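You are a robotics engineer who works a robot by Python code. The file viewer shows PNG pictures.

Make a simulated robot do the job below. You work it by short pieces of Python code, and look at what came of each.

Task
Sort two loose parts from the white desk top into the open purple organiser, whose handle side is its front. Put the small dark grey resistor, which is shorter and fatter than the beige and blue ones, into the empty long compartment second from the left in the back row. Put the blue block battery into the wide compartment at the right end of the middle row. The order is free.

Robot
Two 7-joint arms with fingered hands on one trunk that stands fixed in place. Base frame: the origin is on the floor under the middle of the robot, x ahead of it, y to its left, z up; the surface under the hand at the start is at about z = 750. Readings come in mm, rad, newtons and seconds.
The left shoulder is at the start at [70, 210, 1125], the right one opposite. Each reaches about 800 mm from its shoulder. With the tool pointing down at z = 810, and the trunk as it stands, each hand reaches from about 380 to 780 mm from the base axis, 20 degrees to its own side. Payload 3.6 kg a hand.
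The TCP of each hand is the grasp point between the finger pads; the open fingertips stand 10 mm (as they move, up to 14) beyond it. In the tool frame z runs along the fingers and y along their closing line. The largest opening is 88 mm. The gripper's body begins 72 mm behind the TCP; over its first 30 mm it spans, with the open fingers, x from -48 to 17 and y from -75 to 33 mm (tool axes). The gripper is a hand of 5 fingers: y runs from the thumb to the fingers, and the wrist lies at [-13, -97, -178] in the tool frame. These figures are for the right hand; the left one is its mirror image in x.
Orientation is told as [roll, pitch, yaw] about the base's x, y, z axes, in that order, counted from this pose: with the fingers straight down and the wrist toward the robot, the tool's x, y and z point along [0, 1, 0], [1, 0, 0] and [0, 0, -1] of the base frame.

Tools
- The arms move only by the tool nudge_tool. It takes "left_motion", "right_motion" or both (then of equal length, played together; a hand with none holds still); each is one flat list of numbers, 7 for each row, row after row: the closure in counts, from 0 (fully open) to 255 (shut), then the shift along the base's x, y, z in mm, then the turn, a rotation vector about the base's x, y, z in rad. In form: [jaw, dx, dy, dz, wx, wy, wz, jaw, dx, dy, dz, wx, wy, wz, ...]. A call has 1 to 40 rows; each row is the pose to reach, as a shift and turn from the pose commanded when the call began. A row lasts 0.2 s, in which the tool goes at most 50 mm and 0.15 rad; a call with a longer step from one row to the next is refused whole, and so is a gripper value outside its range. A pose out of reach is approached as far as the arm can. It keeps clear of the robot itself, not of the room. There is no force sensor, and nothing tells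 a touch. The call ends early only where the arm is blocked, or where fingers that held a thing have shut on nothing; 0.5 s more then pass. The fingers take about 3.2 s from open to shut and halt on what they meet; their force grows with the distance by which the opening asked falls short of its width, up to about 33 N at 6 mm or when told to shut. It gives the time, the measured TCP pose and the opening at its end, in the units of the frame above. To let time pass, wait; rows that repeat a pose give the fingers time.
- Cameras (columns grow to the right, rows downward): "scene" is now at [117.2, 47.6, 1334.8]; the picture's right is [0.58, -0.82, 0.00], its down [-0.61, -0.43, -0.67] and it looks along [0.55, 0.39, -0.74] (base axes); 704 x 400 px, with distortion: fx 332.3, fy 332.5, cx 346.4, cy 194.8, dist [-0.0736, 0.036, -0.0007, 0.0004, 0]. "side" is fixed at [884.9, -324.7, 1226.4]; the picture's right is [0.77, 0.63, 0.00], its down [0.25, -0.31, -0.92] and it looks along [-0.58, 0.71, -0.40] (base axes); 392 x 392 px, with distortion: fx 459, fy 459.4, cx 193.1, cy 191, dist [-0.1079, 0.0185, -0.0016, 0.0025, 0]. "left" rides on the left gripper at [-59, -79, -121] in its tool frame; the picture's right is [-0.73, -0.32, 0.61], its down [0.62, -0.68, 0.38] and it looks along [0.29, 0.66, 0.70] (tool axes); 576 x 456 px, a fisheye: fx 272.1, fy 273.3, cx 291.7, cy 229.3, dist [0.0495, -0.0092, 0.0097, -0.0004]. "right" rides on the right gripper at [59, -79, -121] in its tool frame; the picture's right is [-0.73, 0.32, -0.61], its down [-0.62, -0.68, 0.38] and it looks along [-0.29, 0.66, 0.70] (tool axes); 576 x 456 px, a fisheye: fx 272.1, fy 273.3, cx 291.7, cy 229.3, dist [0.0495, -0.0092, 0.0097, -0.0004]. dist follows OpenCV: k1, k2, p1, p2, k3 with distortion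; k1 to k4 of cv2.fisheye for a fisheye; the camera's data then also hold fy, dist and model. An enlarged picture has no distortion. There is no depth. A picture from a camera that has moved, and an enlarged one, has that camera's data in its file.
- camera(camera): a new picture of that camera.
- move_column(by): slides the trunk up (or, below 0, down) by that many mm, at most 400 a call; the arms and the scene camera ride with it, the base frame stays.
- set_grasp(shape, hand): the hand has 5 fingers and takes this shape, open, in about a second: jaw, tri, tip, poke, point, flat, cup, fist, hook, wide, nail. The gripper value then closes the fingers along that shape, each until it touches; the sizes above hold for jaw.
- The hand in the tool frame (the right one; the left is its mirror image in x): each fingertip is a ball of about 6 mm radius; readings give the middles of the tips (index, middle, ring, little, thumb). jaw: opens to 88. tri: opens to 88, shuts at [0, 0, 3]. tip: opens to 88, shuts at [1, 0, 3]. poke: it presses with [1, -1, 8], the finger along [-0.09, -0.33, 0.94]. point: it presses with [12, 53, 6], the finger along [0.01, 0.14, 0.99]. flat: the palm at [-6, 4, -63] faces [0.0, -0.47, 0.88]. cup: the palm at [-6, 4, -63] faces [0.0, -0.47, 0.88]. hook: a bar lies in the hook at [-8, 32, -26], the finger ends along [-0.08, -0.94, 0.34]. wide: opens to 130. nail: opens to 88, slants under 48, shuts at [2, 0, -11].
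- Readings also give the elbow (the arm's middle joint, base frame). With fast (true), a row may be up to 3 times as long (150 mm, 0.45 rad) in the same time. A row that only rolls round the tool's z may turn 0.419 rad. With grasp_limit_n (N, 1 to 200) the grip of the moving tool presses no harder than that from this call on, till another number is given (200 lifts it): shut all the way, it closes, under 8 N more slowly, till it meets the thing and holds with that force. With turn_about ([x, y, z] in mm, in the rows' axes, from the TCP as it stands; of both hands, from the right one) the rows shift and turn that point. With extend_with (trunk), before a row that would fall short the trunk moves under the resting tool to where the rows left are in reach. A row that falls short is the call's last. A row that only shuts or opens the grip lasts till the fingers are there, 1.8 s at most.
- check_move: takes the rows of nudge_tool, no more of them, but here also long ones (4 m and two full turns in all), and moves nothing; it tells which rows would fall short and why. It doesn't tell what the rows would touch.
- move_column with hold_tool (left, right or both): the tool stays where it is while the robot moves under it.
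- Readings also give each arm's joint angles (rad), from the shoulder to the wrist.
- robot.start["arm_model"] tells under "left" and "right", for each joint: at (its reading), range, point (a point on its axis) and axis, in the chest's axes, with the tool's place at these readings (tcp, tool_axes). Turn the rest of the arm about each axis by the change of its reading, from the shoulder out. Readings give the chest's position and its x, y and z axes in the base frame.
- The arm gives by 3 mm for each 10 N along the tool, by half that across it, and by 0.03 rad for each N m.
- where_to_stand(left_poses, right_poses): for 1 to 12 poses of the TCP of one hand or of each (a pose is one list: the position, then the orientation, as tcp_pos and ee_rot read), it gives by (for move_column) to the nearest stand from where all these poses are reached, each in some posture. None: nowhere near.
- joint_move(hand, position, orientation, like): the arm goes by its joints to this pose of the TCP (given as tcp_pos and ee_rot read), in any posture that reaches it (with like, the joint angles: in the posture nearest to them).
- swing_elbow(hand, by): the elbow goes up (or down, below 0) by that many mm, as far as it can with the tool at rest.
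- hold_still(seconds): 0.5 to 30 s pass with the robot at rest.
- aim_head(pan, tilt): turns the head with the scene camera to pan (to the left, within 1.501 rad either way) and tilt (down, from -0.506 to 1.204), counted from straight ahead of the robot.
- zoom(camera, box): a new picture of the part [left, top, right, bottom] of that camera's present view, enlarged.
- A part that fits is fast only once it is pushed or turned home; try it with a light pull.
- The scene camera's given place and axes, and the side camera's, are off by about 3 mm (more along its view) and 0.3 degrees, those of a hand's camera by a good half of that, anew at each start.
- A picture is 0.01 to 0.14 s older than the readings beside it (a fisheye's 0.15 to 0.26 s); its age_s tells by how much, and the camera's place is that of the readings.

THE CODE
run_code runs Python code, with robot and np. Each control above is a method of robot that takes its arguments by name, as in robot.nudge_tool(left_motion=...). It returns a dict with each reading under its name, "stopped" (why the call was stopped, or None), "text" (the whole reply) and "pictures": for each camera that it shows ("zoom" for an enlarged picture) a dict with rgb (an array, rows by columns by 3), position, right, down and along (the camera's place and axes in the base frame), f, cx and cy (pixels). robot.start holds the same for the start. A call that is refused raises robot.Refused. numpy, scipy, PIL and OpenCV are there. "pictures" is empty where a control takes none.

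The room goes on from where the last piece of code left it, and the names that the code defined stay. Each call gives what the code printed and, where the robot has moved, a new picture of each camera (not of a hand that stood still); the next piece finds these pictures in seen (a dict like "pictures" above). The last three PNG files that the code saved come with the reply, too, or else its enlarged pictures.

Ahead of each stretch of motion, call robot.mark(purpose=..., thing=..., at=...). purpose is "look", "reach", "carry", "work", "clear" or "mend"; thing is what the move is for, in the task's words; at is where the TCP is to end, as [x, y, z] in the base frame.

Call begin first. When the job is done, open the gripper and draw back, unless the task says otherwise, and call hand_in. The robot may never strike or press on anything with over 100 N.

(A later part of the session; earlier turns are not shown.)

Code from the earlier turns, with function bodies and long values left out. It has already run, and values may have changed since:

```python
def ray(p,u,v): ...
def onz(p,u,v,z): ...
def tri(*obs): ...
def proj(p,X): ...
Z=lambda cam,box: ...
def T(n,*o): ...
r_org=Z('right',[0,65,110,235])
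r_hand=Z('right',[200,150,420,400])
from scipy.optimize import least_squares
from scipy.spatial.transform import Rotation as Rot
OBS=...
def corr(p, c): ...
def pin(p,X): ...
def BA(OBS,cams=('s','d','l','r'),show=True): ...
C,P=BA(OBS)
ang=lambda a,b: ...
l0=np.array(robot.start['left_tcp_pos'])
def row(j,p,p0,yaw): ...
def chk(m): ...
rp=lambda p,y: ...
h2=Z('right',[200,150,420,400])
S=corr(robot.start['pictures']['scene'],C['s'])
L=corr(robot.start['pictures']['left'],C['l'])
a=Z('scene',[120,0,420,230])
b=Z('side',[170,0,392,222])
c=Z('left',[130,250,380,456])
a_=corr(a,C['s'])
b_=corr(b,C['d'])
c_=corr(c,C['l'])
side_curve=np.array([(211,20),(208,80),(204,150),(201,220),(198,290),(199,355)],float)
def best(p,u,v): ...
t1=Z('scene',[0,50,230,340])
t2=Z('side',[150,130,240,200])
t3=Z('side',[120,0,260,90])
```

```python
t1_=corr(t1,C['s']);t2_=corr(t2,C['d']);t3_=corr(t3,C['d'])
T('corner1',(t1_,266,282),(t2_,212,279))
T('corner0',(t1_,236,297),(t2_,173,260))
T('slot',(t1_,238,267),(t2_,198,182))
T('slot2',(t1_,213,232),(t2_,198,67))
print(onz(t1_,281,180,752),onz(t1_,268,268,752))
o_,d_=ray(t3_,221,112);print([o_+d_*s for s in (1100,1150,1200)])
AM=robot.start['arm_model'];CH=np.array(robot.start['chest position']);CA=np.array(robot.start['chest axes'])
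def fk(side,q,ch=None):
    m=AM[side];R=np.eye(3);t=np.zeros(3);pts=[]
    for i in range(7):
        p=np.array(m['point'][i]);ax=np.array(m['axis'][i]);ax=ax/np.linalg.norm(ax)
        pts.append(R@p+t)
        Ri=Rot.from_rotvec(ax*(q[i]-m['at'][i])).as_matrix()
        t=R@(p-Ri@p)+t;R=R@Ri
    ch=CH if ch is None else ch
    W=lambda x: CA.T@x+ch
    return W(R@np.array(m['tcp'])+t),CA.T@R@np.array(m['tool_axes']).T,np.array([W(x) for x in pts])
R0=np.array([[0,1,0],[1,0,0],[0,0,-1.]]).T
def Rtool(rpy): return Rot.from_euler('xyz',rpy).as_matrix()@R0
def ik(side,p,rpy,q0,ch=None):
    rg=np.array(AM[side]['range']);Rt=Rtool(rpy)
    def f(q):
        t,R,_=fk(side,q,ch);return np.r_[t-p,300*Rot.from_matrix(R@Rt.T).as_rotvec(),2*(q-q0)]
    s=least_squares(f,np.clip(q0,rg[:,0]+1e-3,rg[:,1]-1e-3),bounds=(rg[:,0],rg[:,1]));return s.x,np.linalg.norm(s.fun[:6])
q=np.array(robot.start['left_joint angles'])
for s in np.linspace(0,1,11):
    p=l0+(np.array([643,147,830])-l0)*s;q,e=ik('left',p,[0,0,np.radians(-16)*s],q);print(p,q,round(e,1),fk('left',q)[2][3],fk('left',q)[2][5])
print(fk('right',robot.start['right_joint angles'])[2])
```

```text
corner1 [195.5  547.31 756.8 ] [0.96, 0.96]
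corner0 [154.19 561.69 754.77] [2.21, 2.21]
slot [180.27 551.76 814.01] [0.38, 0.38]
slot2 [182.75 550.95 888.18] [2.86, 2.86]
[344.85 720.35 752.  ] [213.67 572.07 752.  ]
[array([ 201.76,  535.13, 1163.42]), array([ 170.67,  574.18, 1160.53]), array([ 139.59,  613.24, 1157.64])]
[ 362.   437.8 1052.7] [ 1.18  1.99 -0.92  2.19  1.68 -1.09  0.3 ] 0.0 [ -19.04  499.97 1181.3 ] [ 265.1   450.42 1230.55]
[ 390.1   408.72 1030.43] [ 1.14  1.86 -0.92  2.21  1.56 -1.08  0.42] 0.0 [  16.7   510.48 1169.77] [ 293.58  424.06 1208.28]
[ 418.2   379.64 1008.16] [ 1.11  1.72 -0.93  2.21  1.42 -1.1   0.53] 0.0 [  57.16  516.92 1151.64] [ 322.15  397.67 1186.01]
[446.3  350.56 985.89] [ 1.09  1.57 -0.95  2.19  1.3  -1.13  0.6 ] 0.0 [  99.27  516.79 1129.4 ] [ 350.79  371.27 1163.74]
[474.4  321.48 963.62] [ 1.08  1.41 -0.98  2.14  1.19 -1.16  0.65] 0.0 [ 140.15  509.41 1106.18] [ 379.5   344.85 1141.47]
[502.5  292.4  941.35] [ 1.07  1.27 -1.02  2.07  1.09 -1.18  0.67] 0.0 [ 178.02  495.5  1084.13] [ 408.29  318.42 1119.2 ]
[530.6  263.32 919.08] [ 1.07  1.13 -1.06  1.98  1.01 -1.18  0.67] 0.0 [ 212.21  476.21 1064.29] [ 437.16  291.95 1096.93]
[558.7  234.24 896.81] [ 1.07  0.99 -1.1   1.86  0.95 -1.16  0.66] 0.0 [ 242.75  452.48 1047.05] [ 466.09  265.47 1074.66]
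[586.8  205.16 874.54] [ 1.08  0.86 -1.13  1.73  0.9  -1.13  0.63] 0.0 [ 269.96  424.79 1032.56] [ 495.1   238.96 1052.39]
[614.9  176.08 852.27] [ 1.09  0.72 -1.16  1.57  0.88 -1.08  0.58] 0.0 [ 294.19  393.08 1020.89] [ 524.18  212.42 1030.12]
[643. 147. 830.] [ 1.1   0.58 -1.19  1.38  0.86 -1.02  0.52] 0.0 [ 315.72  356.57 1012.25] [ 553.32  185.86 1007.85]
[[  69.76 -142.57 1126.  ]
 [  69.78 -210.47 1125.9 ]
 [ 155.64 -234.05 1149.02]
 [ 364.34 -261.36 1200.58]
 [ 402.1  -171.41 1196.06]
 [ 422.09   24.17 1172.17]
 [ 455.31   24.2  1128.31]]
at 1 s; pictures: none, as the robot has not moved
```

```python
TW=np.array([[40,662],[154,562],[195.5,547],[345,720],[430,809]],float)
def dtw(p):
    d=[]
    for a1,b1 in zip(TW[:-1],TW[1:]):
        t=np.clip((p[:2]-a1)@(b1-a1)/((b1-a1)@(b1-a1)),0,1);d.append(np.linalg.norm(p[:2]-a1-t*(b1-a1)))
    return min(d)
def ik_e(side,p,rpy,q0,ez):
    rg=np.array(AM[side]['range']);Rt=Rtool(rpy)
    def f(q):
        t,R,pts=fk(side,q);return np.r_[t-p,300*Rot.from_matrix(R@Rt.T).as_rotvec(),0.1*(q-q0),0.1*(pts[3][2]-ez)]
    s=least_squares(f,np.clip(q0,rg[:,0]+1e-3,rg[:,1]-1e-3),bounds=(rg[:,0],rg[:,1]));return s.x,np.linalg.norm(s.fun[:6])
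q=np.array(robot.start['left_joint angles']);QS={}
for ez in range(1180,940,-30):
    q,e=ik_e('left',l0,[0,0,0],q,ez);QS[ez]=q;pts=fk('left',q)[2];print(ez,q,round(e,1),pts[3],round(dtw(pts[3])),round(min(dtw(pts[4]+(pts[5]-pts[4])*s) for s in np.linspace(-.4,1,15))))
for ez in (1090,1030):
  q=QS[ez];print()
  for s in np.linspace(0,1,11):
    p=l0+(np.array([643,147,830])-l0)*s;q,e=ik('left',p,[0,0,np.radians(-16)*s],q);pts=fk('left',q)[2];print(p,q,round(e,1),pts[3],round(dtw(pts[3])),round(min(dtw(pts[4]+(pts[5]-pts[4])*s) for s in np.linspace(-.4,1,15))))
e1=Z('side',[70,0,200,70])
```

```text
1180 [ 1.19  1.98 -0.93  2.19  1.68 -1.1   0.3 ] 0.0 [ -18.75  500.3  1180.  ] 160 75
1150 [ 1.44  1.93 -1.1   2.19  1.62 -1.21  0.31] 0.0 [ -10.52  506.66 1150.  ] 150 72
1120 [ 1.76  1.89 -1.33  2.19  1.57 -1.33  0.32] 0.0 [   0.91  510.42 1120.01] 140 69
1090 [ 2.03  1.88 -1.55  2.19  1.53 -1.41  0.31] 0.1 [  11.45  511.39 1097.81] 132 67
1060 [ 2.04  1.88 -1.55  2.19  1.53 -1.41  0.31] 0.6 [  11.34  511.3  1097.13] 132 67
1030 [ 2.04  1.88 -1.56  2.19  1.53 -1.41  0.31] 1.0 [  11.23  511.22 1096.45] 132 67
1000 [ 2.05  1.88 -1.56  2.19  1.52 -1.41  0.31] 1.5 [  11.12  511.13 1095.77] 132 67
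970 [ 2.06  1.88 -1.57  2.19  1.52 -1.41  0.31] 1.9 [  11.01  511.04 1095.09] 133 67

[ 362.   437.8 1052.7] [ 2.03  1.88 -1.55  2.19  1.53 -1.41  0.31] 0.0 [  11.48  511.41 1097.99] 132 67
[ 390.1   408.72 1030.43] [ 1.99  1.79 -1.62  2.21  1.46 -1.31  0.41] 0.0 [  34.16  515.71 1108.71] 114 65
[ 418.2   379.64 1008.16] [ 1.93  1.69 -1.69  2.21  1.38 -1.21  0.5 ] 0.0 [  63.79  518.13 1120.02] 92 55
[446.3  350.56 985.89] [ 1.88  1.57 -1.75  2.19  1.3  -1.13  0.6 ] 0.0 [  99.18  516.79 1130.08] 70 40
[474.4  321.48 963.62] [ 1.82  1.44 -1.79  2.14  1.22 -1.06  0.69] 0.0 [ 138.21  510.3  1137.14] 54 32
[502.5  292.4  941.35] [ 1.76  1.3  -1.81  2.07  1.16 -0.99  0.77] 0.0 [ 178.3   498.1  1139.98] 52 40
[530.6  263.32 919.08] [ 1.7   1.16 -1.82  1.98  1.1  -0.94  0.82] 0.0 [ 217.13  480.36 1138.27] 70 77
[558.7  234.24 896.81] [ 1.65  1.02 -1.83  1.86  1.07 -0.89  0.85] 0.0 [ 253.08  457.58 1132.45] 106 119
[586.8  205.16 874.54] [ 1.59  0.89 -1.83  1.73  1.06 -0.84  0.86] 0.0 [ 285.27  430.19 1123.27] 147 161
[614.9  176.08 852.27] [ 1.54  0.75 -1.83  1.57  1.07 -0.79  0.83] 0.0 [ 313.22  398.22 1111.35] 190 203
[643. 147. 830.] [ 1.49  0.6  -1.83  1.38  1.11 -0.73  0.76] 0.0 [ 336.58  361.18 1096.77] 233 244

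[ 362.   437.8 1052.7] [ 2.03  1.88 -1.55  2.19  1.53 -1.41  0.31] 0.0 [  11.48  511.41 1097.99] 132 67
[ 390.1   408.72 1030.43] [ 1.99  1.79 -1.62  2.21  1.46 -1.31  0.41] 0.0 [  34.16  515.71 1108.71] 114 65
[ 418.2   379.64 1008.16] [ 1.93  1.69 -1.69  2.21  1.38 -1.21  0.5 ] 0.0 [  63.79  518.13 1120.02] 92 55
[446.3  350.56 985.89] [ 1.88  1.57 -1.75  2.19  1.3  -1.13  0.6 ] 0.0 [  99.18  516.79 1130.08] 70 40
[474.4  321.48 963.62] [ 1.82  1.44 -1.79  2.14  1.22 -1.06  0.69] 0.0 [ 138.21  510.3  1137.14] 54 32
[502.5  292.4  941.35] [ 1.76  1.3  -1.81  2.07  1.16 -0.99  0.77] 0.0 [ 178.3   498.1  1139.98] 52 40
[530.6  263.32 919.08] [ 1.7   1.16 -1.82  1.98  1.1  -0.94  0.82] 0.0 [ 217.13  480.36 1138.27] 70 77
[558.7  234.24 896.81] [ 1.65  1.02 -1.83  1.86  1.07 -0.89  0.85] 0.0 [ 253.08  457.58 1132.45] 106 119
[586.8  205.16 874.54] [ 1.59  0.89 -1.83  1.73  1.06 -0.84  0.86] 0.0 [ 285.27  430.19 1123.27] 147 161
[614.9  176.08 852.27] [ 1.54  0.75 -1.83  1.57  1.07 -0.79  0.83] 0.0 [ 313.22  398.22 1111.35] 190 203
[643. 147. 830.] [ 1.49  0.6  -1.83  1.38  1.11 -0.73  0.76] 0.0 [ 336.58  361.18 1096.78] 233 244
at 1 s; pictures: 039_zoom.png
```

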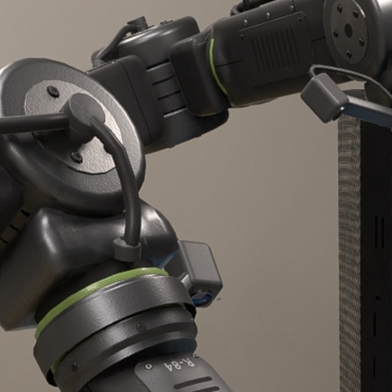

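```python
def clear(q,ch=None):
    pts=fk('left',q,ch)[2];P_=[pts[1],pts[2],pts[3],pts[4],pts[5],pts[6]]
    return min(np.hypot(dtw(x),max(0,x[2]-1165)) for a1,b1 in zip(P_[:-1],P_[1:]) for x in [a1+(b1-a1)*s for s in np.linspace(0,1,8)])
q00=np.array(robot.start['left_joint angles'])
def goq(q,p,yaw,n=10):
    t,R,_=fk('left',q);y0=Rot.from_matrix(R@R0.T).as_euler('xyz')[2]
    for s in np.linspace(0,1,n)[1:]: q,e=ik('left',t+(np.array(p)-t)*s,[0,0,y0+(np.radians(yaw)-y0)*s],q)
    return q
for name,p,yaw in [('start',l0,0),('mid',[420,330,960],0),('mid2',[400,300,900],0),('bat',[643,147,790],-16),('batplace',[567,313,800],35),('res',[573,149,750],-46),('resplace',[512,485,775],25),('resabove',[512,485,840],25)]:
    qq=goq(q00,p,yaw);z0=fk('left',qq)[2][3][2];print(name,qq,fk('left',qq)[2][3],round(clear(qq)))
    for sg in (-1,1):
        q=qq
        for k in range(1,6):
            q,e=ik_e('left',np.array(p,float),[0,0,np.radians(yaw)],q,z0+sg*35*k)
            if e<.5: print('   ',sg*35*k,q,fk('left',q)[2][3],round(clear(q)))
```

```text
start [ 1.18  1.99 -0.92  2.19  1.68 -1.09  0.3 ] [ -19.04  499.97 1181.3 ] 90
    -35 [ 1.47  1.92 -1.12  2.19  1.62 -1.22  0.31] [  -9.29  507.27 1146.31] 78
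    -70 [ 1.86  1.88 -1.41  2.19  1.55 -1.36  0.32] [   4.85  511.   1111.31] 69
    -105 [ 2.04  1.88 -1.55  2.19  1.53 -1.41  0.31] [  11.4   511.35 1097.5 ] 67
    35 [ 0.96  2.07 -0.8   2.19  1.76 -0.96  0.28] [ -24.57  489.23 1216.3 ] 102
    70 [ 0.79  2.17 -0.73  2.19  1.85 -0.83  0.24] [ -25.73  474.94 1251.3 ] 112
    105 [ 0.64  2.27 -0.69  2.19  1.96 -0.69  0.17] [ -22.07  456.73 1286.3 ] 121
    140 [ 0.51  2.39 -0.67  2.19  2.13 -0.55  0.05] [ -12.57  433.76 1321.3 ] 129
    175 [ 0.37  2.52 -0.68  2.19  2.44 -0.42 -0.2 ] [   4.96  404.26 1356.3 ] 135
mid [ 1.04  1.61 -1.    2.34  1.14 -1.12  0.85] [  88.58  517.58 1132.99] 68
    -35 [ 2.64  1.63 -2.57  2.34  1.13 -1.19  0.81] [  89.35  517.27 1111.31] 68
    35 [ 0.24  1.71 -0.26  2.34  1.16 -1.01  0.9 ] [  88.39  514.79 1167.98] 70
    70 [ 0.1   1.83 -0.19  2.34  1.17 -0.89  0.97] [  90.44  507.73 1202.98] 81
    105 [ 0.03  1.96 -0.18  2.34  1.17 -0.77  1.04] [  94.91  496.03 1237.99] 98
    140 [-0.03  2.09 -0.19  2.34  1.16 -0.64  1.12] [ 102.21  478.92 1272.98] 120
    175 [-0.08  2.24 -0.22  2.34  1.11 -0.5   1.25] [ 113.13  454.87 1307.98] 148
mid2 [ 0.97  1.57 -1.17  2.44  0.85 -1.07  1.06] [  97.86  516.89 1120.2 ] 69
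    -35 [-0.18  1.45  0.03  2.44  0.86 -1.16  0.97] [  91.61  514.75 1085.2 ] 73
    -70 [-0.15  1.33  0.05  2.44  0.85 -1.26  0.88] [  87.25  508.27 1050.2 ] 80
    -105 [-0.12  1.2   0.08  2.44  0.83 -1.36  0.79] [  84.88  497.26 1015.2 ] 90
    -140 [-0.11  1.13  0.1   2.44  0.82 -1.41  0.74] [ 84.19 488.19 994.  ] 98
    35 [-0.22  1.69 -0.03  2.44  0.84 -0.97  1.16] [ 106.04  514.68 1155.2 ] 66
    70 [-0.25  1.82 -0.06  2.44  0.81 -0.87  1.27] [ 116.25  507.84 1190.2 ] 70
    105 [-0.28  1.95 -0.09  2.44  0.76 -0.78  1.41] [ 128.76  495.76 1225.2 ] 88
    140 [-0.32  2.1  -0.12  2.44  0.68 -0.68  1.58] [ 144.08  477.27 1260.2 ] 112
    175 [-0.36  2.26 -0.16  2.44  0.54 -0.58  1.82] [ 163.29  449.95 1295.2 ] 145
bat [ 1.05  0.56 -1.22  1.31  0.83 -0.93  0.52] [312.7  349.61 997.9 ] 230
    -35 [ 0.89  0.49 -0.94  1.31  0.71 -1.04  0.38] [300.43 332.93 962.91] 238
    -70 [ 0.75  0.36 -0.63  1.31  0.55 -1.15  0.21] [287.41 301.17 927.91] 262
    -105 [ 0.62  0.   -0.08  1.31  0.17 -1.29 -0.19] [271.35 208.16 893.05] 338
    -140 [ 0.62 -0.03 -0.04  1.31  0.14 -1.3  -0.22] [270.58 200.05 892.59] 343
    35 [ 1.21  0.59 -1.5   1.31  0.94 -0.81  0.64] [ 324.47  356.18 1032.9 ] 229
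    70 [ 1.38  0.58 -1.78  1.31  1.03 -0.69  0.76] [ 335.8   354.05 1067.9 ] 235
    105 [ 1.54  0.53 -2.06  1.31  1.13 -0.56  0.88] [ 346.68  342.95 1102.9 ] 248
    140 [ 1.68  0.44 -2.34  1.31  1.21 -0.4   1.02] [ 357.    320.61 1137.9 ] 267
    175 [ 1.78  0.33 -2.57  1.31  1.25 -0.27  1.17] [ 363.79  294.03 1162.88] 287
batplace [ 0.94  0.92 -1.19  1.69  0.55 -1.36  1.43] [ 244.43  437.33 1012.99] 120
    -35 [ 0.79  0.86 -0.96  1.69  0.47 -1.41  1.32] [235.48 428.   984.68] 126
    35 [ 1.16  0.95 -1.49  1.69  0.64 -1.28  1.55] [ 256.32  442.51 1047.99] 121
    70 [ 1.39  0.94 -1.8   1.69  0.72 -1.19  1.66] [ 269.15  440.95 1082.99] 129
    105 [ 1.6   0.89 -2.09  1.69  0.79 -1.09  1.78] [ 282.99  432.27 1117.99] 144
    140 [ 1.78  0.8  -2.37  1.69  0.86 -0.98  1.9 ] [ 298.    415.18 1152.99] 167
    175 [ 1.89  0.69 -2.57  1.69  0.91 -0.87  2.01] [ 310.75  394.12 1180.19] 192
res [ 0.96  0.71 -1.27  1.44  1.23 -0.76 -0.15] [279.48 390.02 989.8 ] 178
    -35 [ 0.79  0.65 -0.99  1.44  1.11 -0.9  -0.23] [264.44 376.54 954.81] 184
    -70 [ 0.64  0.54 -0.7   1.44  0.98 -1.05 -0.34] [249.85 351.42 919.81] 203
    -105 [ 0.51  0.35 -0.39  1.44  0.8  -1.23 -0.5 ] [236.07 305.46 884.81] 245
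    -140 [ 0.45  0.08 -0.04  1.44  0.53 -1.41 -0.74] [229.3  232.94 863.41] 316
    -175 [ 0.45  0.08 -0.04  1.44  0.53 -1.41 -0.74] [229.03 232.7  863.23] 316
    35 [ 1.15  0.74 -1.56  1.44  1.34 -0.62 -0.09] [ 294.89  394.41 1024.8 ] 182
    70 [ 1.34  0.72 -1.86  1.44  1.46 -0.47 -0.04] [ 310.62  390.35 1059.8 ] 194
    105 [ 1.51  0.65 -2.15  1.44  1.62 -0.31 -0.02] [ 326.71  377.07 1094.8 ] 213
    140 [ 1.67  0.54 -2.44  1.44  2.01 -0.14 -0.22] [ 343.27  351.69 1129.78] 241
    175 [ 1.72  0.47 -2.57  1.44  2.7  -0.07 -0.82] [ 350.41  335.61 1144.63] 255
resplace [ 0.88  1.32 -1.28  1.59  0.79 -0.76  1.07] [ 153.17  500.76 1066.89] 44
    -35 [ 0.46  1.25 -0.74  1.59  0.75 -0.86  0.92] [ 139.88  495.01 1031.9 ] 49
    -70 [ 0.26  1.13 -0.41  1.59  0.7  -0.96  0.79] [130.88 483.13 996.89] 57
    -105 [ 0.17  1.   -0.19  1.59  0.63 -1.05  0.65] [126.51 464.66 961.89] 72
    -140 [ 0.14  0.84 -0.    1.59  0.55 -1.15  0.49] [127.91 437.98 926.89] 93
    -175 [ 0.17  0.64  0.18  1.59  0.43 -1.24  0.3 ] [138.43 398.34 891.89] 124
    35 [ 1.45  1.31 -1.99  1.59  0.81 -0.66  1.22] [ 170.97  500.1  1101.86] 46
    70 [ 1.85  1.21 -2.53  1.59  0.79 -0.54  1.43] [ 194.21  491.72 1136.87] 55
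    105 [ 1.87  1.2  -2.57  1.59  0.79 -0.53  1.45] [ 196.53  490.55 1139.9 ] 56
    140 [ 1.87  1.2  -2.57  1.59  0.79 -0.53  1.44] [ 196.57  490.53 1139.95] 56
    175 [ 1.87  1.2  -2.57  1.59  0.79 -0.53  1.44] [ 196.61  490.51 1140.  ] 57
resabove [ 0.93  1.4  -1.18  1.69  0.9  -0.9   0.96] [ 139.52  507.76 1087.72] 38
    -35 [ 0.45  1.32 -0.6   1.69  0.85 -1.01  0.86] [ 132.18  502.81 1052.74] 42
    -70 [ 0.27  1.2  -0.3   1.69  0.79 -1.11  0.75] [ 128.57  492.53 1017.73] 50
    -105 [ 0.21  1.06 -0.11  1.69  0.71 -1.2   0.64] [129.09 476.38 982.73] 63
    -140 [ 0.2   0.91  0.04  1.69  0.62 -1.3   0.5 ] [134.77 452.89 947.73] 83
    -175 [ 0.23  0.73  0.19  1.69  0.49 -1.41  0.34] [148.34 418.17 912.73] 112
    35 [ 1.7   1.39 -2.07  1.69  0.95 -0.79  1.08] [ 150.61  507.39 1122.69] 39
    70 [ 2.1   1.31 -2.57  1.69  0.97 -0.69  1.18] [ 163.38  502.42 1152.59] 43
    105 [ 2.1   1.31 -2.57  1.69  0.97 -0.69  1.18] [ 163.63  502.33 1152.71] 44
    140 [ 2.1   1.31 -2.57  1.69  0.98 -0.69  1.18] [ 163.88  502.24 1152.84] 44
at 1 s; pictures: none, as the robot has not moved
```

```python
def clear(q,ch=None):
    pts=fk('left',q,ch)[2]
    segs=[(pts[1],pts[1]+(pts[2]-pts[1])*3.0),(pts[3],pts[3]),(pts[4]-(pts[5]-pts[4])*.35,pts[5]),(pts[5],pts[6])]
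    return min(np.hypot(dtw(x),max(0,x[2]-1165)) for a1,b1 in segs for x in [a1+(b1-a1)*s for s in np.linspace(0,1,12)])
def ori(yaw,lean=0,pitch=0):
    # lean>0: wrist to the right of the pinch line
    return (Rot.from_euler('z',yaw,degrees=True)*Rot.from_euler('y',pitch,degrees=True)*Rot.from_euler('x',lean,degrees=True))
def sim(q,way,ch,n=8):
    for name,p,r in way:
        t,R,_=fk('left',q,ch);r0_=Rot.from_matrix(R@R0.T);dv=(r*r0_.inv()).as_rotvec();cm=1e9;em=0
        for s in np.linspace(0,1,n+1)[1:]:
            q,e=ik('left',t+(np.array(p)-t)*s,(Rot.from_rotvec(dv*s)*r0_).as_euler('xyz'),q,ch);cm=min(cm,clear(q,ch));em=max(em,e)
        print(f'{name:9s}',q,fk('left',q,ch)[2][3],'min clear',round(cm),'end',round(clear(q,ch)),'err',round(em,1))
    return q
for dz in (100,130,160):
    ch=CH+[0,0,dz];print(dz)
    sim(q00,[('mid',[500,290,1020+dz],ori(-8)),('mid2',[600,190,920+dz/2],ori(-14)),('batab',[643,147,840],ori(-16)),('bat',[643,147,788],ori(-16)),('lift',[630,170,860],ori(-10)),('ab',[567,313,860],ori(35)),('place',[567,313,799],ori(35)),('up',[567,313,850],ori(35)),('resab',[573,149,800],ori(-46)),('res',[573,149,745],ori(-46)),('resab',[573,149,830],ori(-46)),('cab',[512,485,830],ori(25,15)),('cpl',[512,485,765],ori(25,15))],ch)
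for v in (25,32,40): 
    o_,d_=ray(b_,298,32);s=np.linalg.norm(TW[-1]-o_[:2])/np.linalg.norm(d_[:2])
print(o_+d_*s)
o_,d_=ray(b_,120,33);print([(o_+d_*s,round(dtw(o_+d_*s))) for s in (1080,1110,1140)])
```

```text
100
mid       [ 1.19  1.22 -0.88  2.05  1.23 -1.4   0.62] [ 193.92  490.51 1196.47] min clear 65 end 65 err 0.0
mid2      [ 1.06  0.78 -1.09  1.66  0.88 -1.14  0.58] [ 281.59  407.91 1121.58] min clear 68 end 149 err 0.0
batab     [ 0.96  0.5  -1.18  1.19  0.77 -0.84  0.47] [ 306.45  333.27 1072.05] min clear 155 end 217 err 0.0
bat       [ 0.9   0.42 -1.2   1.02  0.76 -0.7   0.42] [ 304.63  311.88 1054.61] min clear 219 end 234 err 0.0
lift      [ 0.94  0.59 -1.15  1.35  0.7  -0.94  0.63] [ 294.14  358.38 1075.78] min clear 193 end 193 err 0.0
ab        [ 0.75  0.84 -1.01  1.62  0.42 -1.32  1.36] [ 233.86  421.47 1073.31] min clear 131 end 131 err 0.0
place     [ 0.69  0.77 -1.05  1.46  0.34 -1.19  1.4 ] [ 232.85  404.83 1051.63] min clear 133 end 145 err 0.0
up        [ 0.74  0.83 -1.02  1.59  0.41 -1.3   1.37] [ 233.47  419.19 1069.79] min clear 133 end 133 err 0.0
resab     [ 0.9   0.65 -1.29  1.31  1.25 -0.66 -0.24] [ 278.58  373.86 1069.54] min clear 132 end 175 err 0.0
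res       [ 0.83  0.56 -1.29  1.11  1.33 -0.57 -0.41] [ 278.54  348.12 1046.37] min clear 178 end 197 err 0.0
resab     [ 0.93  0.69 -1.28  1.39  1.23 -0.72 -0.18] [ 278.89  384.15 1081.52] min clear 167 end 167 err 0.0
cab       [ 0.67  1.14 -1.07  1.51  0.49 -1.01  1.03] [ 174.84  477.5  1114.69] min clear 50 end 50 err 0.0
cpl       [ 0.61  1.01 -1.1   1.31  0.4  -0.88  1.08] [ 186.39  456.44 1082.3 ] min clear 52 end 70 err 0.0
130
mid       [ 1.19  1.22 -0.88  2.05  1.23 -1.4   0.62] [ 193.92  490.51 1226.47] min clear 83 end 83 err 0.0
mid2      [ 1.03  0.78 -1.1   1.65  0.86 -1.11  0.58] [ 279.75  406.7  1145.76] min clear 82 end 149 err 0.0
batab     [ 0.93  0.46 -1.2   1.1   0.76 -0.76  0.45] [ 305.15  322.05 1091.82] min clear 156 end 226 err 0.0
bat       [ 0.88  0.37 -1.21  0.89  0.78 -0.62  0.37] [ 304.94  294.55 1075.85] min clear 228 end 249 err 0.0
lift      [ 0.9   0.56 -1.16  1.27  0.67 -0.87  0.62] [ 292.06  349.37 1094.48] min clear 200 end 200 err 0.0
ab        [ 0.7   0.8  -1.    1.55  0.37 -1.26  1.36] [ 231.21  412.5  1089.  ] min clear 139 end 139 err 0.0
place     [ 0.65  0.72 -1.03  1.37  0.29 -1.12  1.4 ] [ 231.67  392.44 1067.69] min clear 141 end 156 err 0.0
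up        [ 0.69  0.79 -1.    1.52  0.36 -1.24  1.37] [ 231.03  409.72 1085.51] min clear 141 end 141 err 0.0
resab     [ 0.87  0.61 -1.32  1.21  1.29 -0.6  -0.32] [ 279.79  361.67 1089.21] min clear 140 end 186 err 0.0
res       [ 0.8   0.49 -1.29  0.97  1.42 -0.52 -0.56] [ 279.75  329.04 1064.52] min clear 189 end 213 err 0.0
resab     [ 0.91  0.65 -1.31  1.31  1.25 -0.65 -0.24] [ 279.52  374.27 1101.23] min clear 175 end 175 err 0.0
cab       [ 0.61  1.07 -1.03  1.43  0.44 -0.96  1.03] [ 177.67  467.82 1126.1 ] min clear 59 end 59 err 0.0
cpl       [ 0.57  0.93 -1.06  1.2   0.35 -0.82  1.07] [ 190.44  441.85 1092.71] min clear 62 end 84 err 0.0
160
mid       [ 1.19  1.22 -0.88  2.05  1.23 -1.4   0.62] [ 193.92  490.51 1256.47] min clear 108 end 108 err 0.0
mid2      [ 1.01  0.77 -1.11  1.63  0.84 -1.08  0.58] [ 278.06  405.17 1169.98] min clear 102 end 151 err 0.0
batab     [ 0.9   0.41 -1.21  0.99  0.77 -0.68  0.41] [ 304.69  307.79 1112.34] min clear 158 end 238 err 0.0
bat       [ 0.87  0.29 -1.22  0.71  0.85 -0.52  0.27] [ 306.75  270.5  1098.7 ] min clear 241 end 270 err 0.0
lift      [ 0.87  0.52 -1.17  1.18  0.65 -0.79  0.6 ] [ 290.56  338.12 1113.49] min clear 209 end 209 err 0.0
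ab        [ 0.65  0.75 -0.98  1.47  0.32 -1.2   1.36] [ 228.82  401.64 1104.52] min clear 148 end 148 err 0.0
place     [ 0.62  0.66 -1.02  1.26  0.24 -1.05  1.4 ] [ 231.2   377.64 1084.04] min clear 150 end 168 err 0.0
up        [ 0.65  0.74 -0.99  1.44  0.31 -1.18  1.37] [ 228.9   398.3  1101.12] min clear 151 end 151 err 0.0
resab     [ 0.84  0.55 -1.33  1.09  1.36 -0.54 -0.43] [ 280.71  346.09 1107.37] min clear 150 end 199 err 0.0
res       [ 0.77  0.39 -1.25  0.79  1.54 -0.49 -0.77] [ 280.44  302.64 1081.17] min clear 203 end 236 err 0.0
resab     [ 0.87  0.61 -1.32  1.21  1.29 -0.6  -0.32] [ 279.91  361.69 1119.39] min clear 186 end 186 err 0.0
cab       [ 0.54  1.   -0.97  1.33  0.38 -0.91  1.02] [ 179.55  455.13 1134.87] min clear 71 end 71 err 0.0
cpl       [ 0.53  0.84 -1.    1.06  0.29 -0.75  1.05] [ 194.77  423.08 1101.75] min clear 74 end 101 err 0.0
[ 425.2   807.06 1175.46]
[(array([ 285.93,  572.77, 1178.26]), 52), (array([ 269.27,  597.68, 1176.91]), 23), (array([ 252.61,  622.59, 1175.56]), 6)]
at 1 s; pictures: none, as the robot has not moved
```

```python
from scipy.interpolate import PchipInterpolator
robot.mark(purpose='reach',thing='blue block battery',at=[643,147,790])
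o=robot.move_column(by=150);print(o['text'])
o=robot.set_grasp(shape='tip',hand='left');print(o['text'])
```

```text
t: 3.3
left_tcp_pos: [362.8, 438.8, 1200.2]
left_ee_rot: [-0.001, 0.001, -0.002]
left_width: 87.4
left_shape: jaw
left_fingertips: [[-5.8, 49.4, 1.4], [9.4, 49.7, 3.0], [22.6, 50.0, -0.1], [35.6, 47.3, -15.4], [-0.6, -50.1, 1.1]]
left_joint angles: [1.182, 1.997, -0.918, 2.194, 1.691, -1.093, 0.302]
left_elbow: [-22.6, 499.4, 1332.7]
right_tcp_pos: [522.3, 39.7, 1142.5]
right_ee_rot: [-0.001, 0.002, 0.001]
right_width: 87.9
right_shape: tip
right_fingertips: [[0.4, 49.6, 2.3], [-7.9, -2.6, -40.7], [-20.7, -6.3, -45.5], [-30.5, -5.9, -51.3], [0.0, -50.1, 1.0]]
right_joint angles: [1.834, 0.258, -1.717, 1.759, 1.157, -1.412, 1.56]
right_elbow: [364.6, -263.3, 1348.2]
trunk travel left (down, up): [-811.0, 129.0]
chest position: [1.9, 1.8, 1275.3]
chest axes: [[1.0, 0.0, -0.0021], [0.0, 1.0, -0.0017], [0.0021, 0.0017, 1.0]]
head pan, tilt: [0.613, 0.836]
t: 4.2
left_tcp_pos: [362.4, 438.7, 1200.7]
left_ee_rot: [-0.001, 0.001, 0.0]
left_width: 85.9
left_shape: tip
left_fingertips: [[0.3, 47.8, 1.9], [7.6, -3.2, -36.1], [21.7, -7.3, -42.3], [31.2, -6.8, -47.5], [-0.6, -50.1, 1.1]]
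left_joint angles: [1.182, 1.997, -0.918, 2.194, 1.691, -1.093, 0.302]
left_elbow: [-22.6, 499.4, 1332.7]
right_tcp_pos: [522.7, 38.7, 1141.9]
right_ee_rot: [-0.001, 0.002, -0.001]
right_width: 87.9
right_shape: tip
right_fingertips: [[0.4, 49.6, 2.3], [-7.9, -2.6, -40.7], [-20.7, -6.3, -45.5], [-30.5, -5.9, -51.3], [0.0, -50.1, 1.0]]
right_joint angles: [1.836, 0.26, -1.717, 1.759, 1.157, -1.412, 1.56]
right_elbow: [363.0, -261.4, 1349.0]
trunk travel left (down, up): [-811.0, 129.0]
chest position: [1.8, 1.7, 1275.3]
chest axes: [[1.0, 0.0, -0.0019], [0.0, 1.0, -0.0016], [0.0019, 0.0016, 1.0]]
head pan, tilt: [0.613, 0.836]
at 4 s; pictures: scene, right, left, side
```

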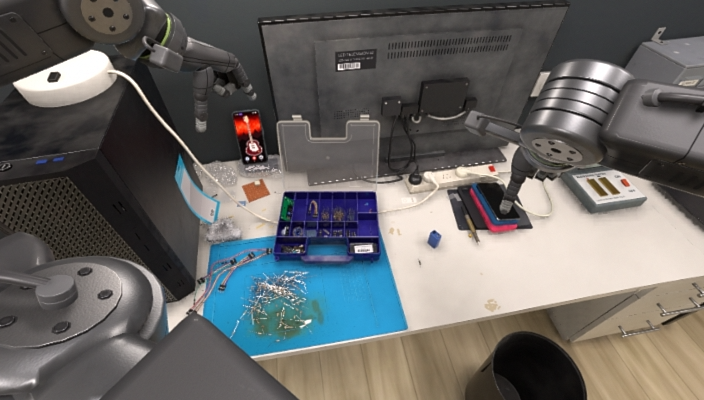

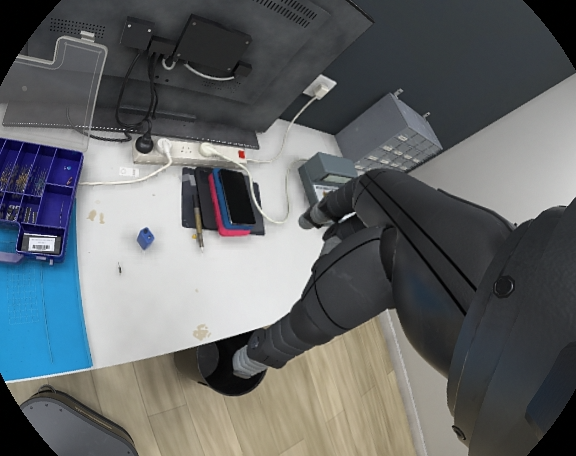

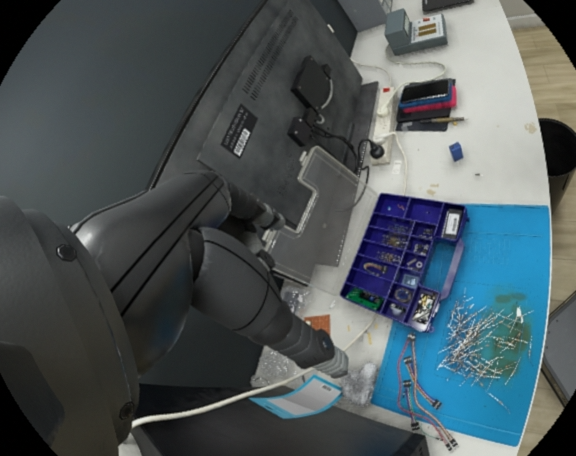

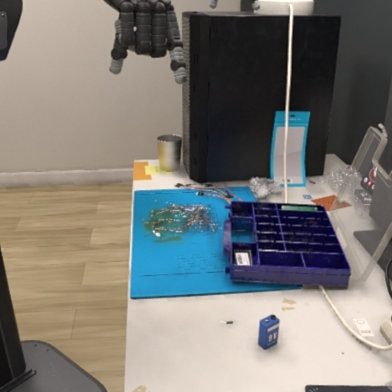

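```python
hi=dict(seen)
cmd={'p':np.array([362.4,438.3,1201.3]),'R':Rot.identity(),'j':0.}
def plan(way,v=38.,w=0.11,nmin=2):
    ps=[cmd['p']]+[np.array(x[0],float) for x in way]
    rs=[np.zeros(3)]+[(x[1]*cmd['R'].inv()).as_rotvec() for x in way]
    js=[cmd['j']]+[x[2] for x in way]
    s=[0]
    for i in range(1,len(ps)): s.append(s[-1]+max(np.linalg.norm(ps[i]-ps[i-1])/v,np.linalg.norm(rs[i]-rs[i-1])/w,0.05))
    f=PchipInterpolator(s,np.c_[js,np.array(ps)-cmd['p'],rs])
    n=max(nmin,int(np.ceil(s[-1]+2)))
    wt=np.minimum(1,np.minimum(np.arange(1,n+1),np.arange(n,0,-1))/3.)
    return f(np.cumsum(wt)/wt.sum()*s[-1])
def flat(r): 
    r=np.array(r,float);r[:,0]=np.clip(r[:,0],0,255);return [float(x) for x in r.ravel()]
def brief(o):
    print('stopped',o['stopped'],'| cmd',cmd['p'],np.degrees(cmd['R'].as_euler('xyz')),cmd['j'])
    print('\n'.join(l for l in o['text'].split('\n') if not l.startswith(('right_','head','chest axes','trunk'))))
def run(rows,**kw):
    global last
    rows=np.array(rows,float)
    o=robot.nudge_tool(left_motion=flat(rows),**kw)
    cmd['p']=cmd['p']+rows[-1,1:4];cmd['R']=Rot.from_rotvec(rows[-1,4:])*cmd['R'];cmd['j']=rows[-1,0]
    brief(o);last=o;return o
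way=[([500,295,1160],ori(-6),30),([600,190,1010],ori(-13),80),([641,149,885],ori(-16),118),([643,147,830],ori(-16),120)]
rows=plan(way);print(len(rows),np.linalg.norm(np.diff(rows[:,1:4],axis=0),axis=1))
t=robot.check_move(left_motion=flat(np.r_[rows,[np.r_[120,np.array([643,147,788])-cmd['p'],0,0,np.radians(-16)]],[np.r_[120,np.array([573,149,742])-cmd['p'],0,0,np.radians(-46)]]]))['text'];print(t)
if t.startswith('every'): run(rows)
```

```text
18 [27.49 39.99 38.47 36.81 34.9  33.68 36.49 39.2  40.56 40.12 37.72 38.12 39.2  38.03 36.72 25.33 12.86]
every row is in reach
left fingertips at the last pose, as now bent (base frame): [[605.0, 113.0, 742.0], [576.0, 156.0, 780.0], [583.0, 168.0, 786.0], [589.0, 174.0, 791.0], [537.0, 184.0, 743.0]]
stopped None | cmd [643. 147. 830.] [  0.   0. -16.] 119.99999999999999
t: 9.2
left_tcp_pos: [642.3, 147.0, 832.8]
left_ee_rot: [0.001, 0.002, -0.276]
left_width: 45.5
left_shape: tip
left_fingertips: [[-0.2, 29.8, 4.2], [7.0, -2.4, -40.1], [21.2, -5.7, -45.7], [31.2, -6.9, -52.3], [1.1, -29.9, 3.2]]
left_joint angles: [0.984, 0.457, -1.393, 1.054, 0.801, -0.651, 0.559]
left_elbow: [313.4, 318.3, 1118.2]
left joints allow a turn about the tool's z of: [0.175, -1.396]
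chest position: [3.5, 0.7, 1274.1]
at 9 s; pictures: scene, left, side
```

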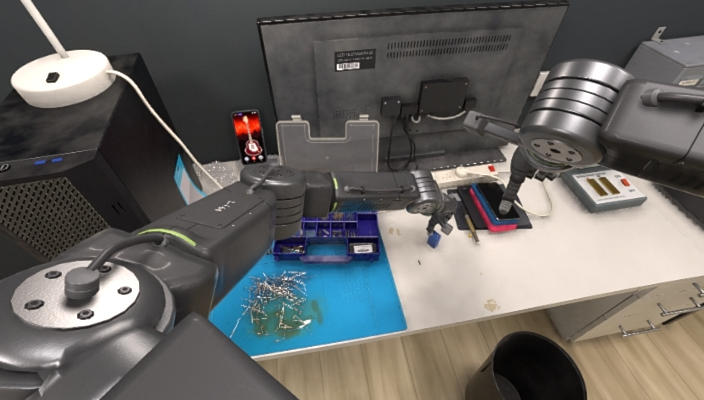

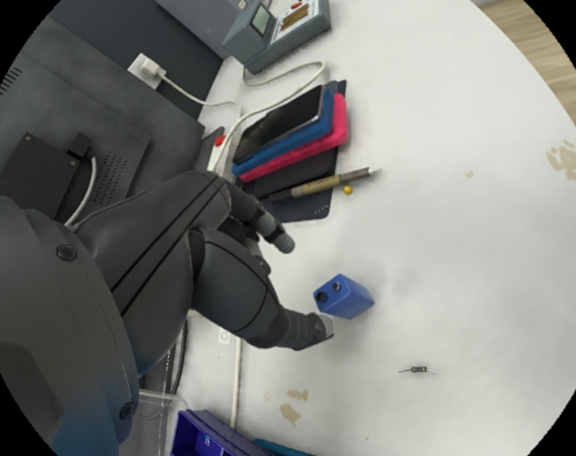

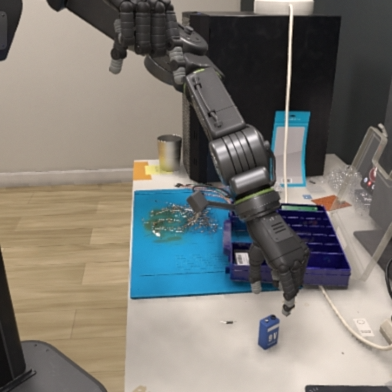

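```python
def ZL(box):
    p=Z('left',box);p['cam']='l';p['Rt']=cmd['R'].as_matrix();return p
l2=ZL([260,225,390,355]);l2r=ZL([385,340,455,400])
d2=Z('side',[225,270,315,360]);d2['cam']='d'
for p in (l2,l2r,d2):
    q=corr(p,C[p['cam']]);print(p['position'],{n:pin(q,P[n]) for n in ('hex','round','res','leadfar','leadnear')})
def tips(o):
    R=Rtool(o['left_ee_rot']);return np.array(o['left_tcp_pos'])+np.array(o['left_fingertips'])@R.T
tp=tips(last);print(tp)
for p in (l2,d2):
    q=corr(p,C[p['cam']]);print(pin(q,tp[0]),pin(q,tp[4]))
```

```text
[550.2 110.8 952.8] {'hex': array([253.41, 293.08]), 'round': array([315.83, 249.61]), 'res': array([726.94, 663.92]), 'leadfar': array([624.61, 664.29]), 'leadnear': array([841.51, 705.34])}
[550.2 110.8 952.8] {'hex': array([-387.39, -248.18]), 'round': array([-304.45, -305.95]), 'res': array([241.82, 244.57]), 'leadfar': array([105.84, 245.07]), 'leadnear': array([394.05, 299.61])}
[ 884.9 -324.7 1226.4] {'hex': array([207.4 , 197.32]), 'round': array([179.22, 212.82]), 'res': array([ 22.06, 224.54]), 'leadfar': array([ 59.99, 218.69]), 'leadnear': array([-16.65, 220.76])}
[[670.91 138.69 828.54]
 [641.96 154.33 872.91]
 [642.67 168.88 878.53]
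 [644.25 178.82 885.14]
 [613.83 156.21 829.66]]
[122.74  80.81] [259.92 426.95]
[262.64 184.74] [138.77  87.81]
at 9 s; pictures: 046_zoom.png, 047_zoom.png, 048_zoom.png
```

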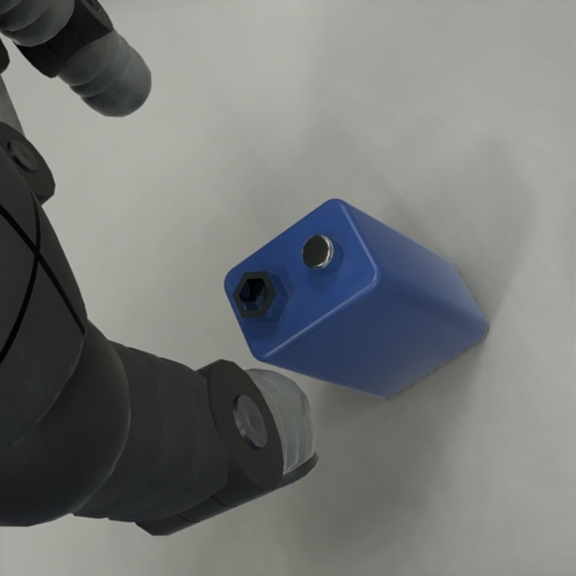

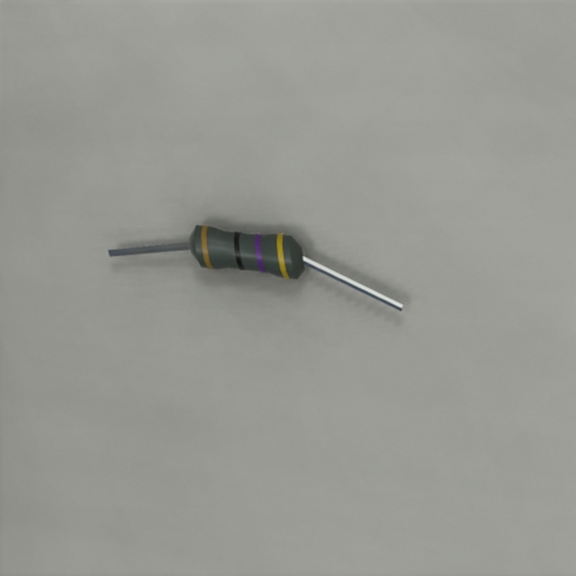

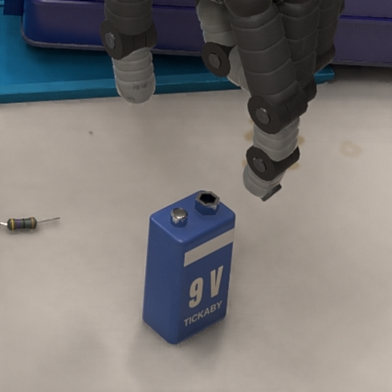

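```python
OBS['hex'].append((l2,255,294));OBS['round'].append((l2,317,251))
OBS['res'].append((l2r,247,252));OBS['leadfar'].append((l2r,109,253));OBS['leadnear'].append((l2r,402,307.5));OBS['bodyfar'].append((l2r,189,245));OBS['bodynear'].append((l2r,305,259))
C,P=BA(OBS)
cmd['p']=np.array([642.5,147,832.6])
bc=(P['hex']+P['round'])/2;print(bc)
run(plan([([bc[0],bc[1]-0.3,791],ori(-16),120)],v=16))
run([[255,0,0,0,0,0,0]],grasp_limit_n=10)
l3=ZL([235,215,375,355]);d3=Z('side',[225,270,315,360]);d3['cam']='d'
```

```text
s [ 2.54  1.83 -1.38] [0.32 0.13 0.07]
d [0.05 1.12 0.25] [-0.02  0.02 -0.06]
l [-0.9   0.62  1.03] [-0.14  0.02 -0.09]
r [-0.34 -1.05 -0.66] [-0.03 -0.06 -0.09]
A [588.24 348.26 794.48] [1.36 1.32 1.27] [1.1, 0.7, 0.6, 2.2]
B [618.31 306.44 794.36] [1.35 1.3  1.28] [1.6, 1.0, 0.5, 1.4]
C [524.99 304.67 795.28] [1.28 1.27 1.21] [2.3, 1.1, 0.6, 0.1]
D [554.54 261.74 795.36] [1.27 1.25 1.23] [0.7, 1.1, 1.9, 2.2]
diode [574.31 296.24 766.1 ] [1.34 1.3  1.3 ] [0.4, 0.2, 0.6]
diodetip [595.87 312.95 764.93] [1.37 1.31 1.33] [0.3, 0.5, 0.6]
E [565.95 333.85 794.49] [1.33 1.3  1.26] [0.7, 0.1, 0.3]
cap [652.32 357.39 765.08] [1.61 1.5  1.66] [0.2, 0.1, 0.2]
ring [645.18 267.98 753.73] [1.39 1.31 1.37] [0.3, 0.9, 0.9]
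speck [561.13 212.69 753.14] [1.27 1.26 1.35] [0.5, 0.3, 0.2]
12b [552.3  534.68 793.09] [1.62 1.49 1.63] [0.6, 0.5, 0.4]
23b [572.19 505.77 793.62] [1.6  1.45 1.57] [0.4, 0.3, 0.3]
12f [467.22 474.61 794.6 ] [1.46 1.39 1.54] [0.3, 0.3, 1.0]
23f [486.91 445.59 795.52] [1.45 1.36 1.47] [0.3, 0.2, 0.2]
res [572.34 149.3  754.76] [1.21 1.19 1.3 ] [0.3, 1.0, 0.9, 0.7, 0.2]
leadfar [581.4  160.74 754.94] [1.22 1.2  1.3 ] [0.8, 0.9, 1.1, 0.9, 0.5]
leadnear [560.1  141.87 754.8 ] [1.2  1.18 1.31] [0.7, 0.7, 0.2, 0.7, 0.3]
bodyfar [576.42 153.31 755.04] [1.21 1.2  1.3 ] [0.4, 0.2, 1.2, 0.6, 0.8]
bodynear [568.36 145.42 754.68] [1.2  1.19 1.31] [0.6, 1.0, 0.5, 0.5, 0.5]
hex [643.98 153.02 801.46] [1.25 1.2  1.26] [0.3, 0.5, 1.0, 0.6, 0.7]
round [640.4  140.72 801.08] [1.25 1.19 1.27] [0.2, 0.3, 0.8, 0.5, 0.2]
ball [721.88  74.99 756.26] [1.55 1.32 1.65] [0.1, 0.0, 0.3]
[642.19 146.87 801.27]
stopped None | cmd [642.19 146.57 791.  ] [  0.   0. -16.] 120.0
t: 10.6
left_tcp_pos: [642.3, 145.8, 791.8]
left_ee_rot: [0.001, 0.004, -0.276]
left_width: 45.5
left_shape: tip
left_fingertips: [[-0.2, 29.8, 4.2], [7.0, -2.4, -40.1], [21.2, -5.7, -45.7], [31.2, -6.9, -52.3], [1.1, -29.9, 3.2]]
left_joint angles: [0.935, 0.365, -1.395, 0.86, 0.836, -0.536, 0.475]
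left_elbow: [309.3, 294.2, 1100.8]
left joints allow a turn about the tool's z of: [0.0, -1.047]
chest position: [3.6, 0.5, 1274.1]
stopped None | cmd [642.19 146.57 791.  ] [  0.   0. -16.] 255.0
t: 12.8
left_tcp_pos: [642.5, 146.0, 791.7]
left_ee_rot: [0.001, 0.004, -0.276]
left_width: 10.9
left_shape: tip
left_fingertips: [[-0.4, 10.8, 4.5], [6.9, -3.1, -46.8], [21.0, -6.0, -50.8], [29.8, -6.2, -56.1], [-0.3, -13.7, 2.3]]
left_joint angles: [0.934, 0.365, -1.395, 0.859, 0.834, -0.536, 0.476]
left_elbow: [309.3, 294.2, 1100.8]
left joints allow a turn about the tool's z of: [0.0, -1.047]
chest position: [3.6, 0.6, 1274.1]
at 13 s; pictures: scene, left, side, 051_zoom.png, 052_zoom.png
```

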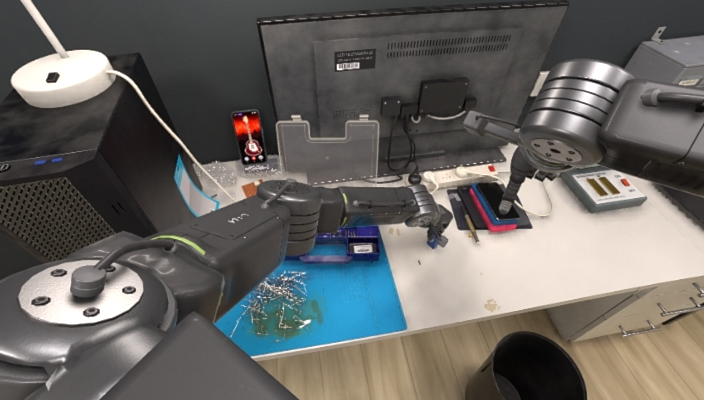

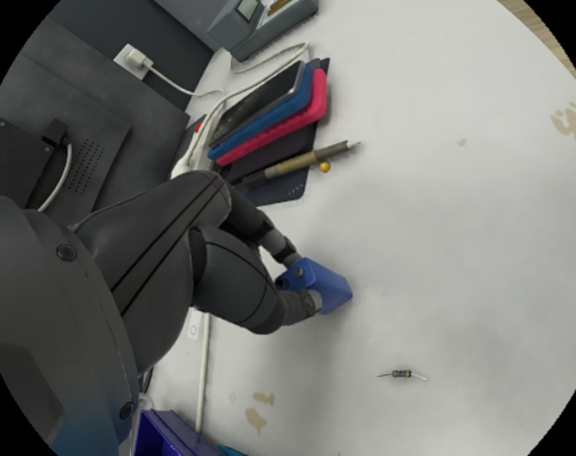

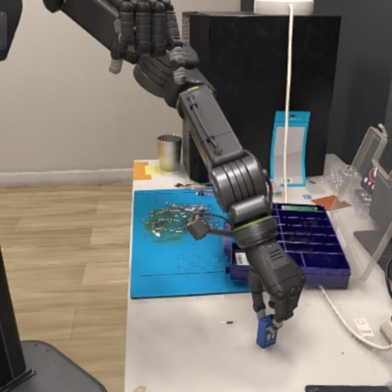

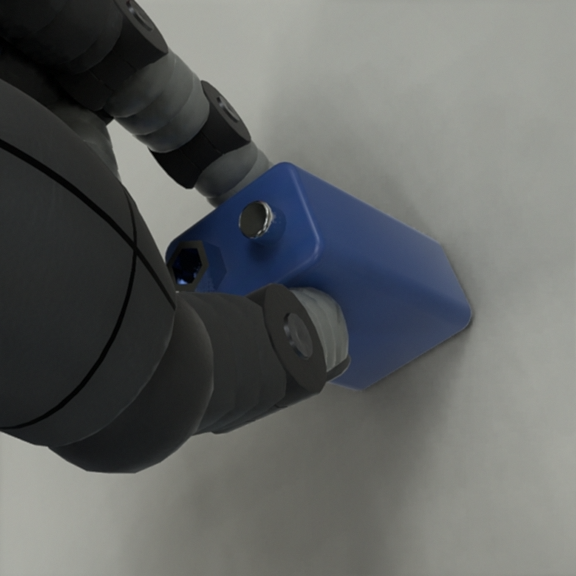

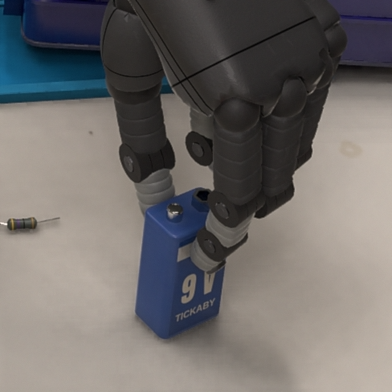

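```python
K_=lambda p: corr(p,C[p['cam']])
hx=T('hex',(K_(l3),187,264),(K_(d3),204,194));rd=T('round',(K_(l3),255,219),(K_(d3),174,209))
# battery size from the hover picture
zt=798.3
cs=[onz(K_(l2),u,v,zt) for u,v in [(337,195),(385,281),(260,365),(221,279)]]
print(np.array(cs),[np.linalg.norm(cs[i]-cs[i-1]) for i in range(4)])
print('bottom before',onz(K_(l2),492,333,752.7),onz(K_(l2),386,400,752.7),onz(K_(d2),173,345,752.7),onz(K_(d2),141,318,752.7),onz(K_(d2),226,319,752.7))
print('bottom now',onz(K_(l3),476,320,752.7),onz(K_(l3),364,391,752.7),onz(K_(d3),165,339,752.7),onz(K_(d3),135,312,752.7),onz(K_(d3),219,315,752.7))
T('b corner now',(K_(l3),476,320),(K_(d3),135,312));T('b corner before',(K_(l2),492,333),(K_(d2),141,318))
T('t corner now',(K_(l3),320,252),(K_(d3),145,210));T('t corner before',(K_(l2),381,280),(K_(d2),149,215))
print(tips(last))
l3r=ZL([367,345,437,405])
```

```text
hex [642.84 152.82 802.59] [0.06, 0.06]
round [638.59 140.91 801.88] [0.33, 0.33]
[[645.74 132.3  798.3 ]
 [629.68 136.93 798.3 ]
 [636.99 160.9  798.3 ]
 [652.91 156.48 798.3 ]] [np.float64(25.21995876106981), np.float64(16.7101779466784), np.float64(25.06269563563319), np.float64(16.524833823622625)]
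bottom before [630.56 137.36 752.7 ] [637.61 160.58 752.7 ] [646.04 133.34 752.7 ] [630.77 137.52 752.7 ] [653.81 155.64 752.7 ]
bottom now [628.78 137.7  752.7 ] [636.17 160.25 752.7 ] [642.45 134.07 752.7 ] [627.6  138.71 752.7 ] [650.96 155.83 752.7 ]
b corner now [628.23 137.53 753.87] [0.03, 0.03]
b corner before [630.68 137.46 752.63] [0.12, 0.12]
t corner now [629.23 138.17 798.31] [0.32, 0.32]
t corner before [630.9  137.49 797.25] [0.08, 0.08]
[[652.77 142.68 787.16]
 [641.57 153.39 838.52]
 [642.63 167.74 842.54]
 [644.86 176.25 847.85]
 [629.23 149.45 789.45]]
at 13 s; pictures: 054_zoom.png
```

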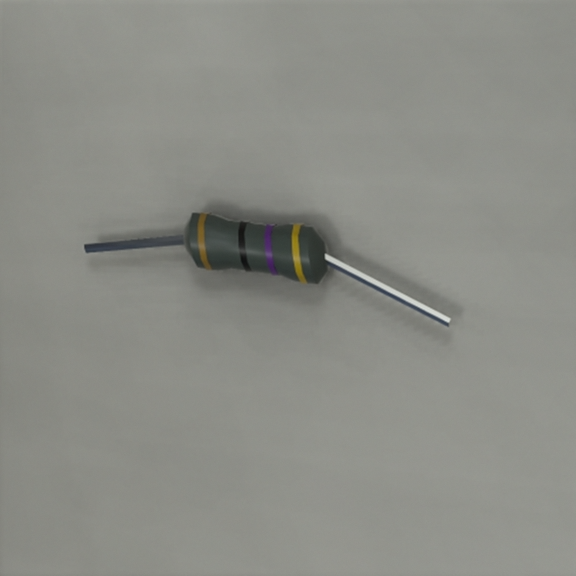

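```python
OBS['res'].append((l3r,255,248));OBS['leadfar'].append((l3r,85,248));OBS['leadnear'].append((l3r,449,323));OBS['bodyfar'].append((l3r,184,239));OBS['bodynear'].append((l3r,327,257))
C,P=BA(OBS,show=False)
U=np.array([np.cos(np.radians(35)),np.sin(np.radians(35)),0]);V=np.array([U[1],-U[0],0])
tg=P['C']+40*U+17.8*V;print(tg,P['res'])
robot.mark(purpose='carry',thing='blue block battery',at=[float(tg[0]),float(tg[1]),802])
rows=plan([([641,148,822],ori(-15),255),([615,205,858],ori(5),255),([576,295,858],ori(33),255),([tg[0],tg[1],842],ori(38),255)],v=28,w=0.1)
t=robot.check_move(left_motion=flat(rows))['text'];print(len(rows),t)
if t.startswith('every'):
    run(rows)
    l4=ZL([235,205,395,365]);d4=Z('side',[235,205,325,295]);d4['cam']='d';r4=Z('right',[15,160,95,240]);r4['cam']='r'
```

```text
[570.89 317.07 796.91] [574.75 153.02 755.52]
13 every row is in reach
left fingertips at the last pose, as now bent (base frame): [[580.0, 322.0, 837.0], [564.0, 320.0, 887.0], [553.0, 329.0, 892.0], [546.0, 335.0, 897.0], [559.0, 307.0, 839.0]]
stopped stopped in row 8 (left hand): the held thing left the tool; the commanded pose is now the measured one | cmd [570.89 317.07 842.  ] [ 0.  0. 38.] 255.0
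t: 15.0
left_tcp_pos: [597.6, 239.2, 858.8]
left_ee_rot: [-0.003, -0.002, 0.28]
left_width: 0.3
left_shape: tip
left_fingertips: [[-0.4, 2.5, 3.4], [6.8, -3.6, -40.1], [21.1, -5.6, -47.2], [30.9, -6.7, -51.6], [0.6, -5.7, 1.9]]
left_joint angles: [0.86, 0.698, -1.248, 1.433, 0.44, -1.04, 1.227]
left_elbow: [269.6, 384.5, 1121.2]
left joints allow a turn about the tool's z of: [0.698, -0.524]
chest position: [4.0, 1.2, 1276.4]
stopped in row 8 (left hand): the held thing left the tool; the commanded pose is now the measured one
at 15 s; pictures: scene, left, side, 057_zoom.png, 058_zoom.png, 059_zoom.png
```

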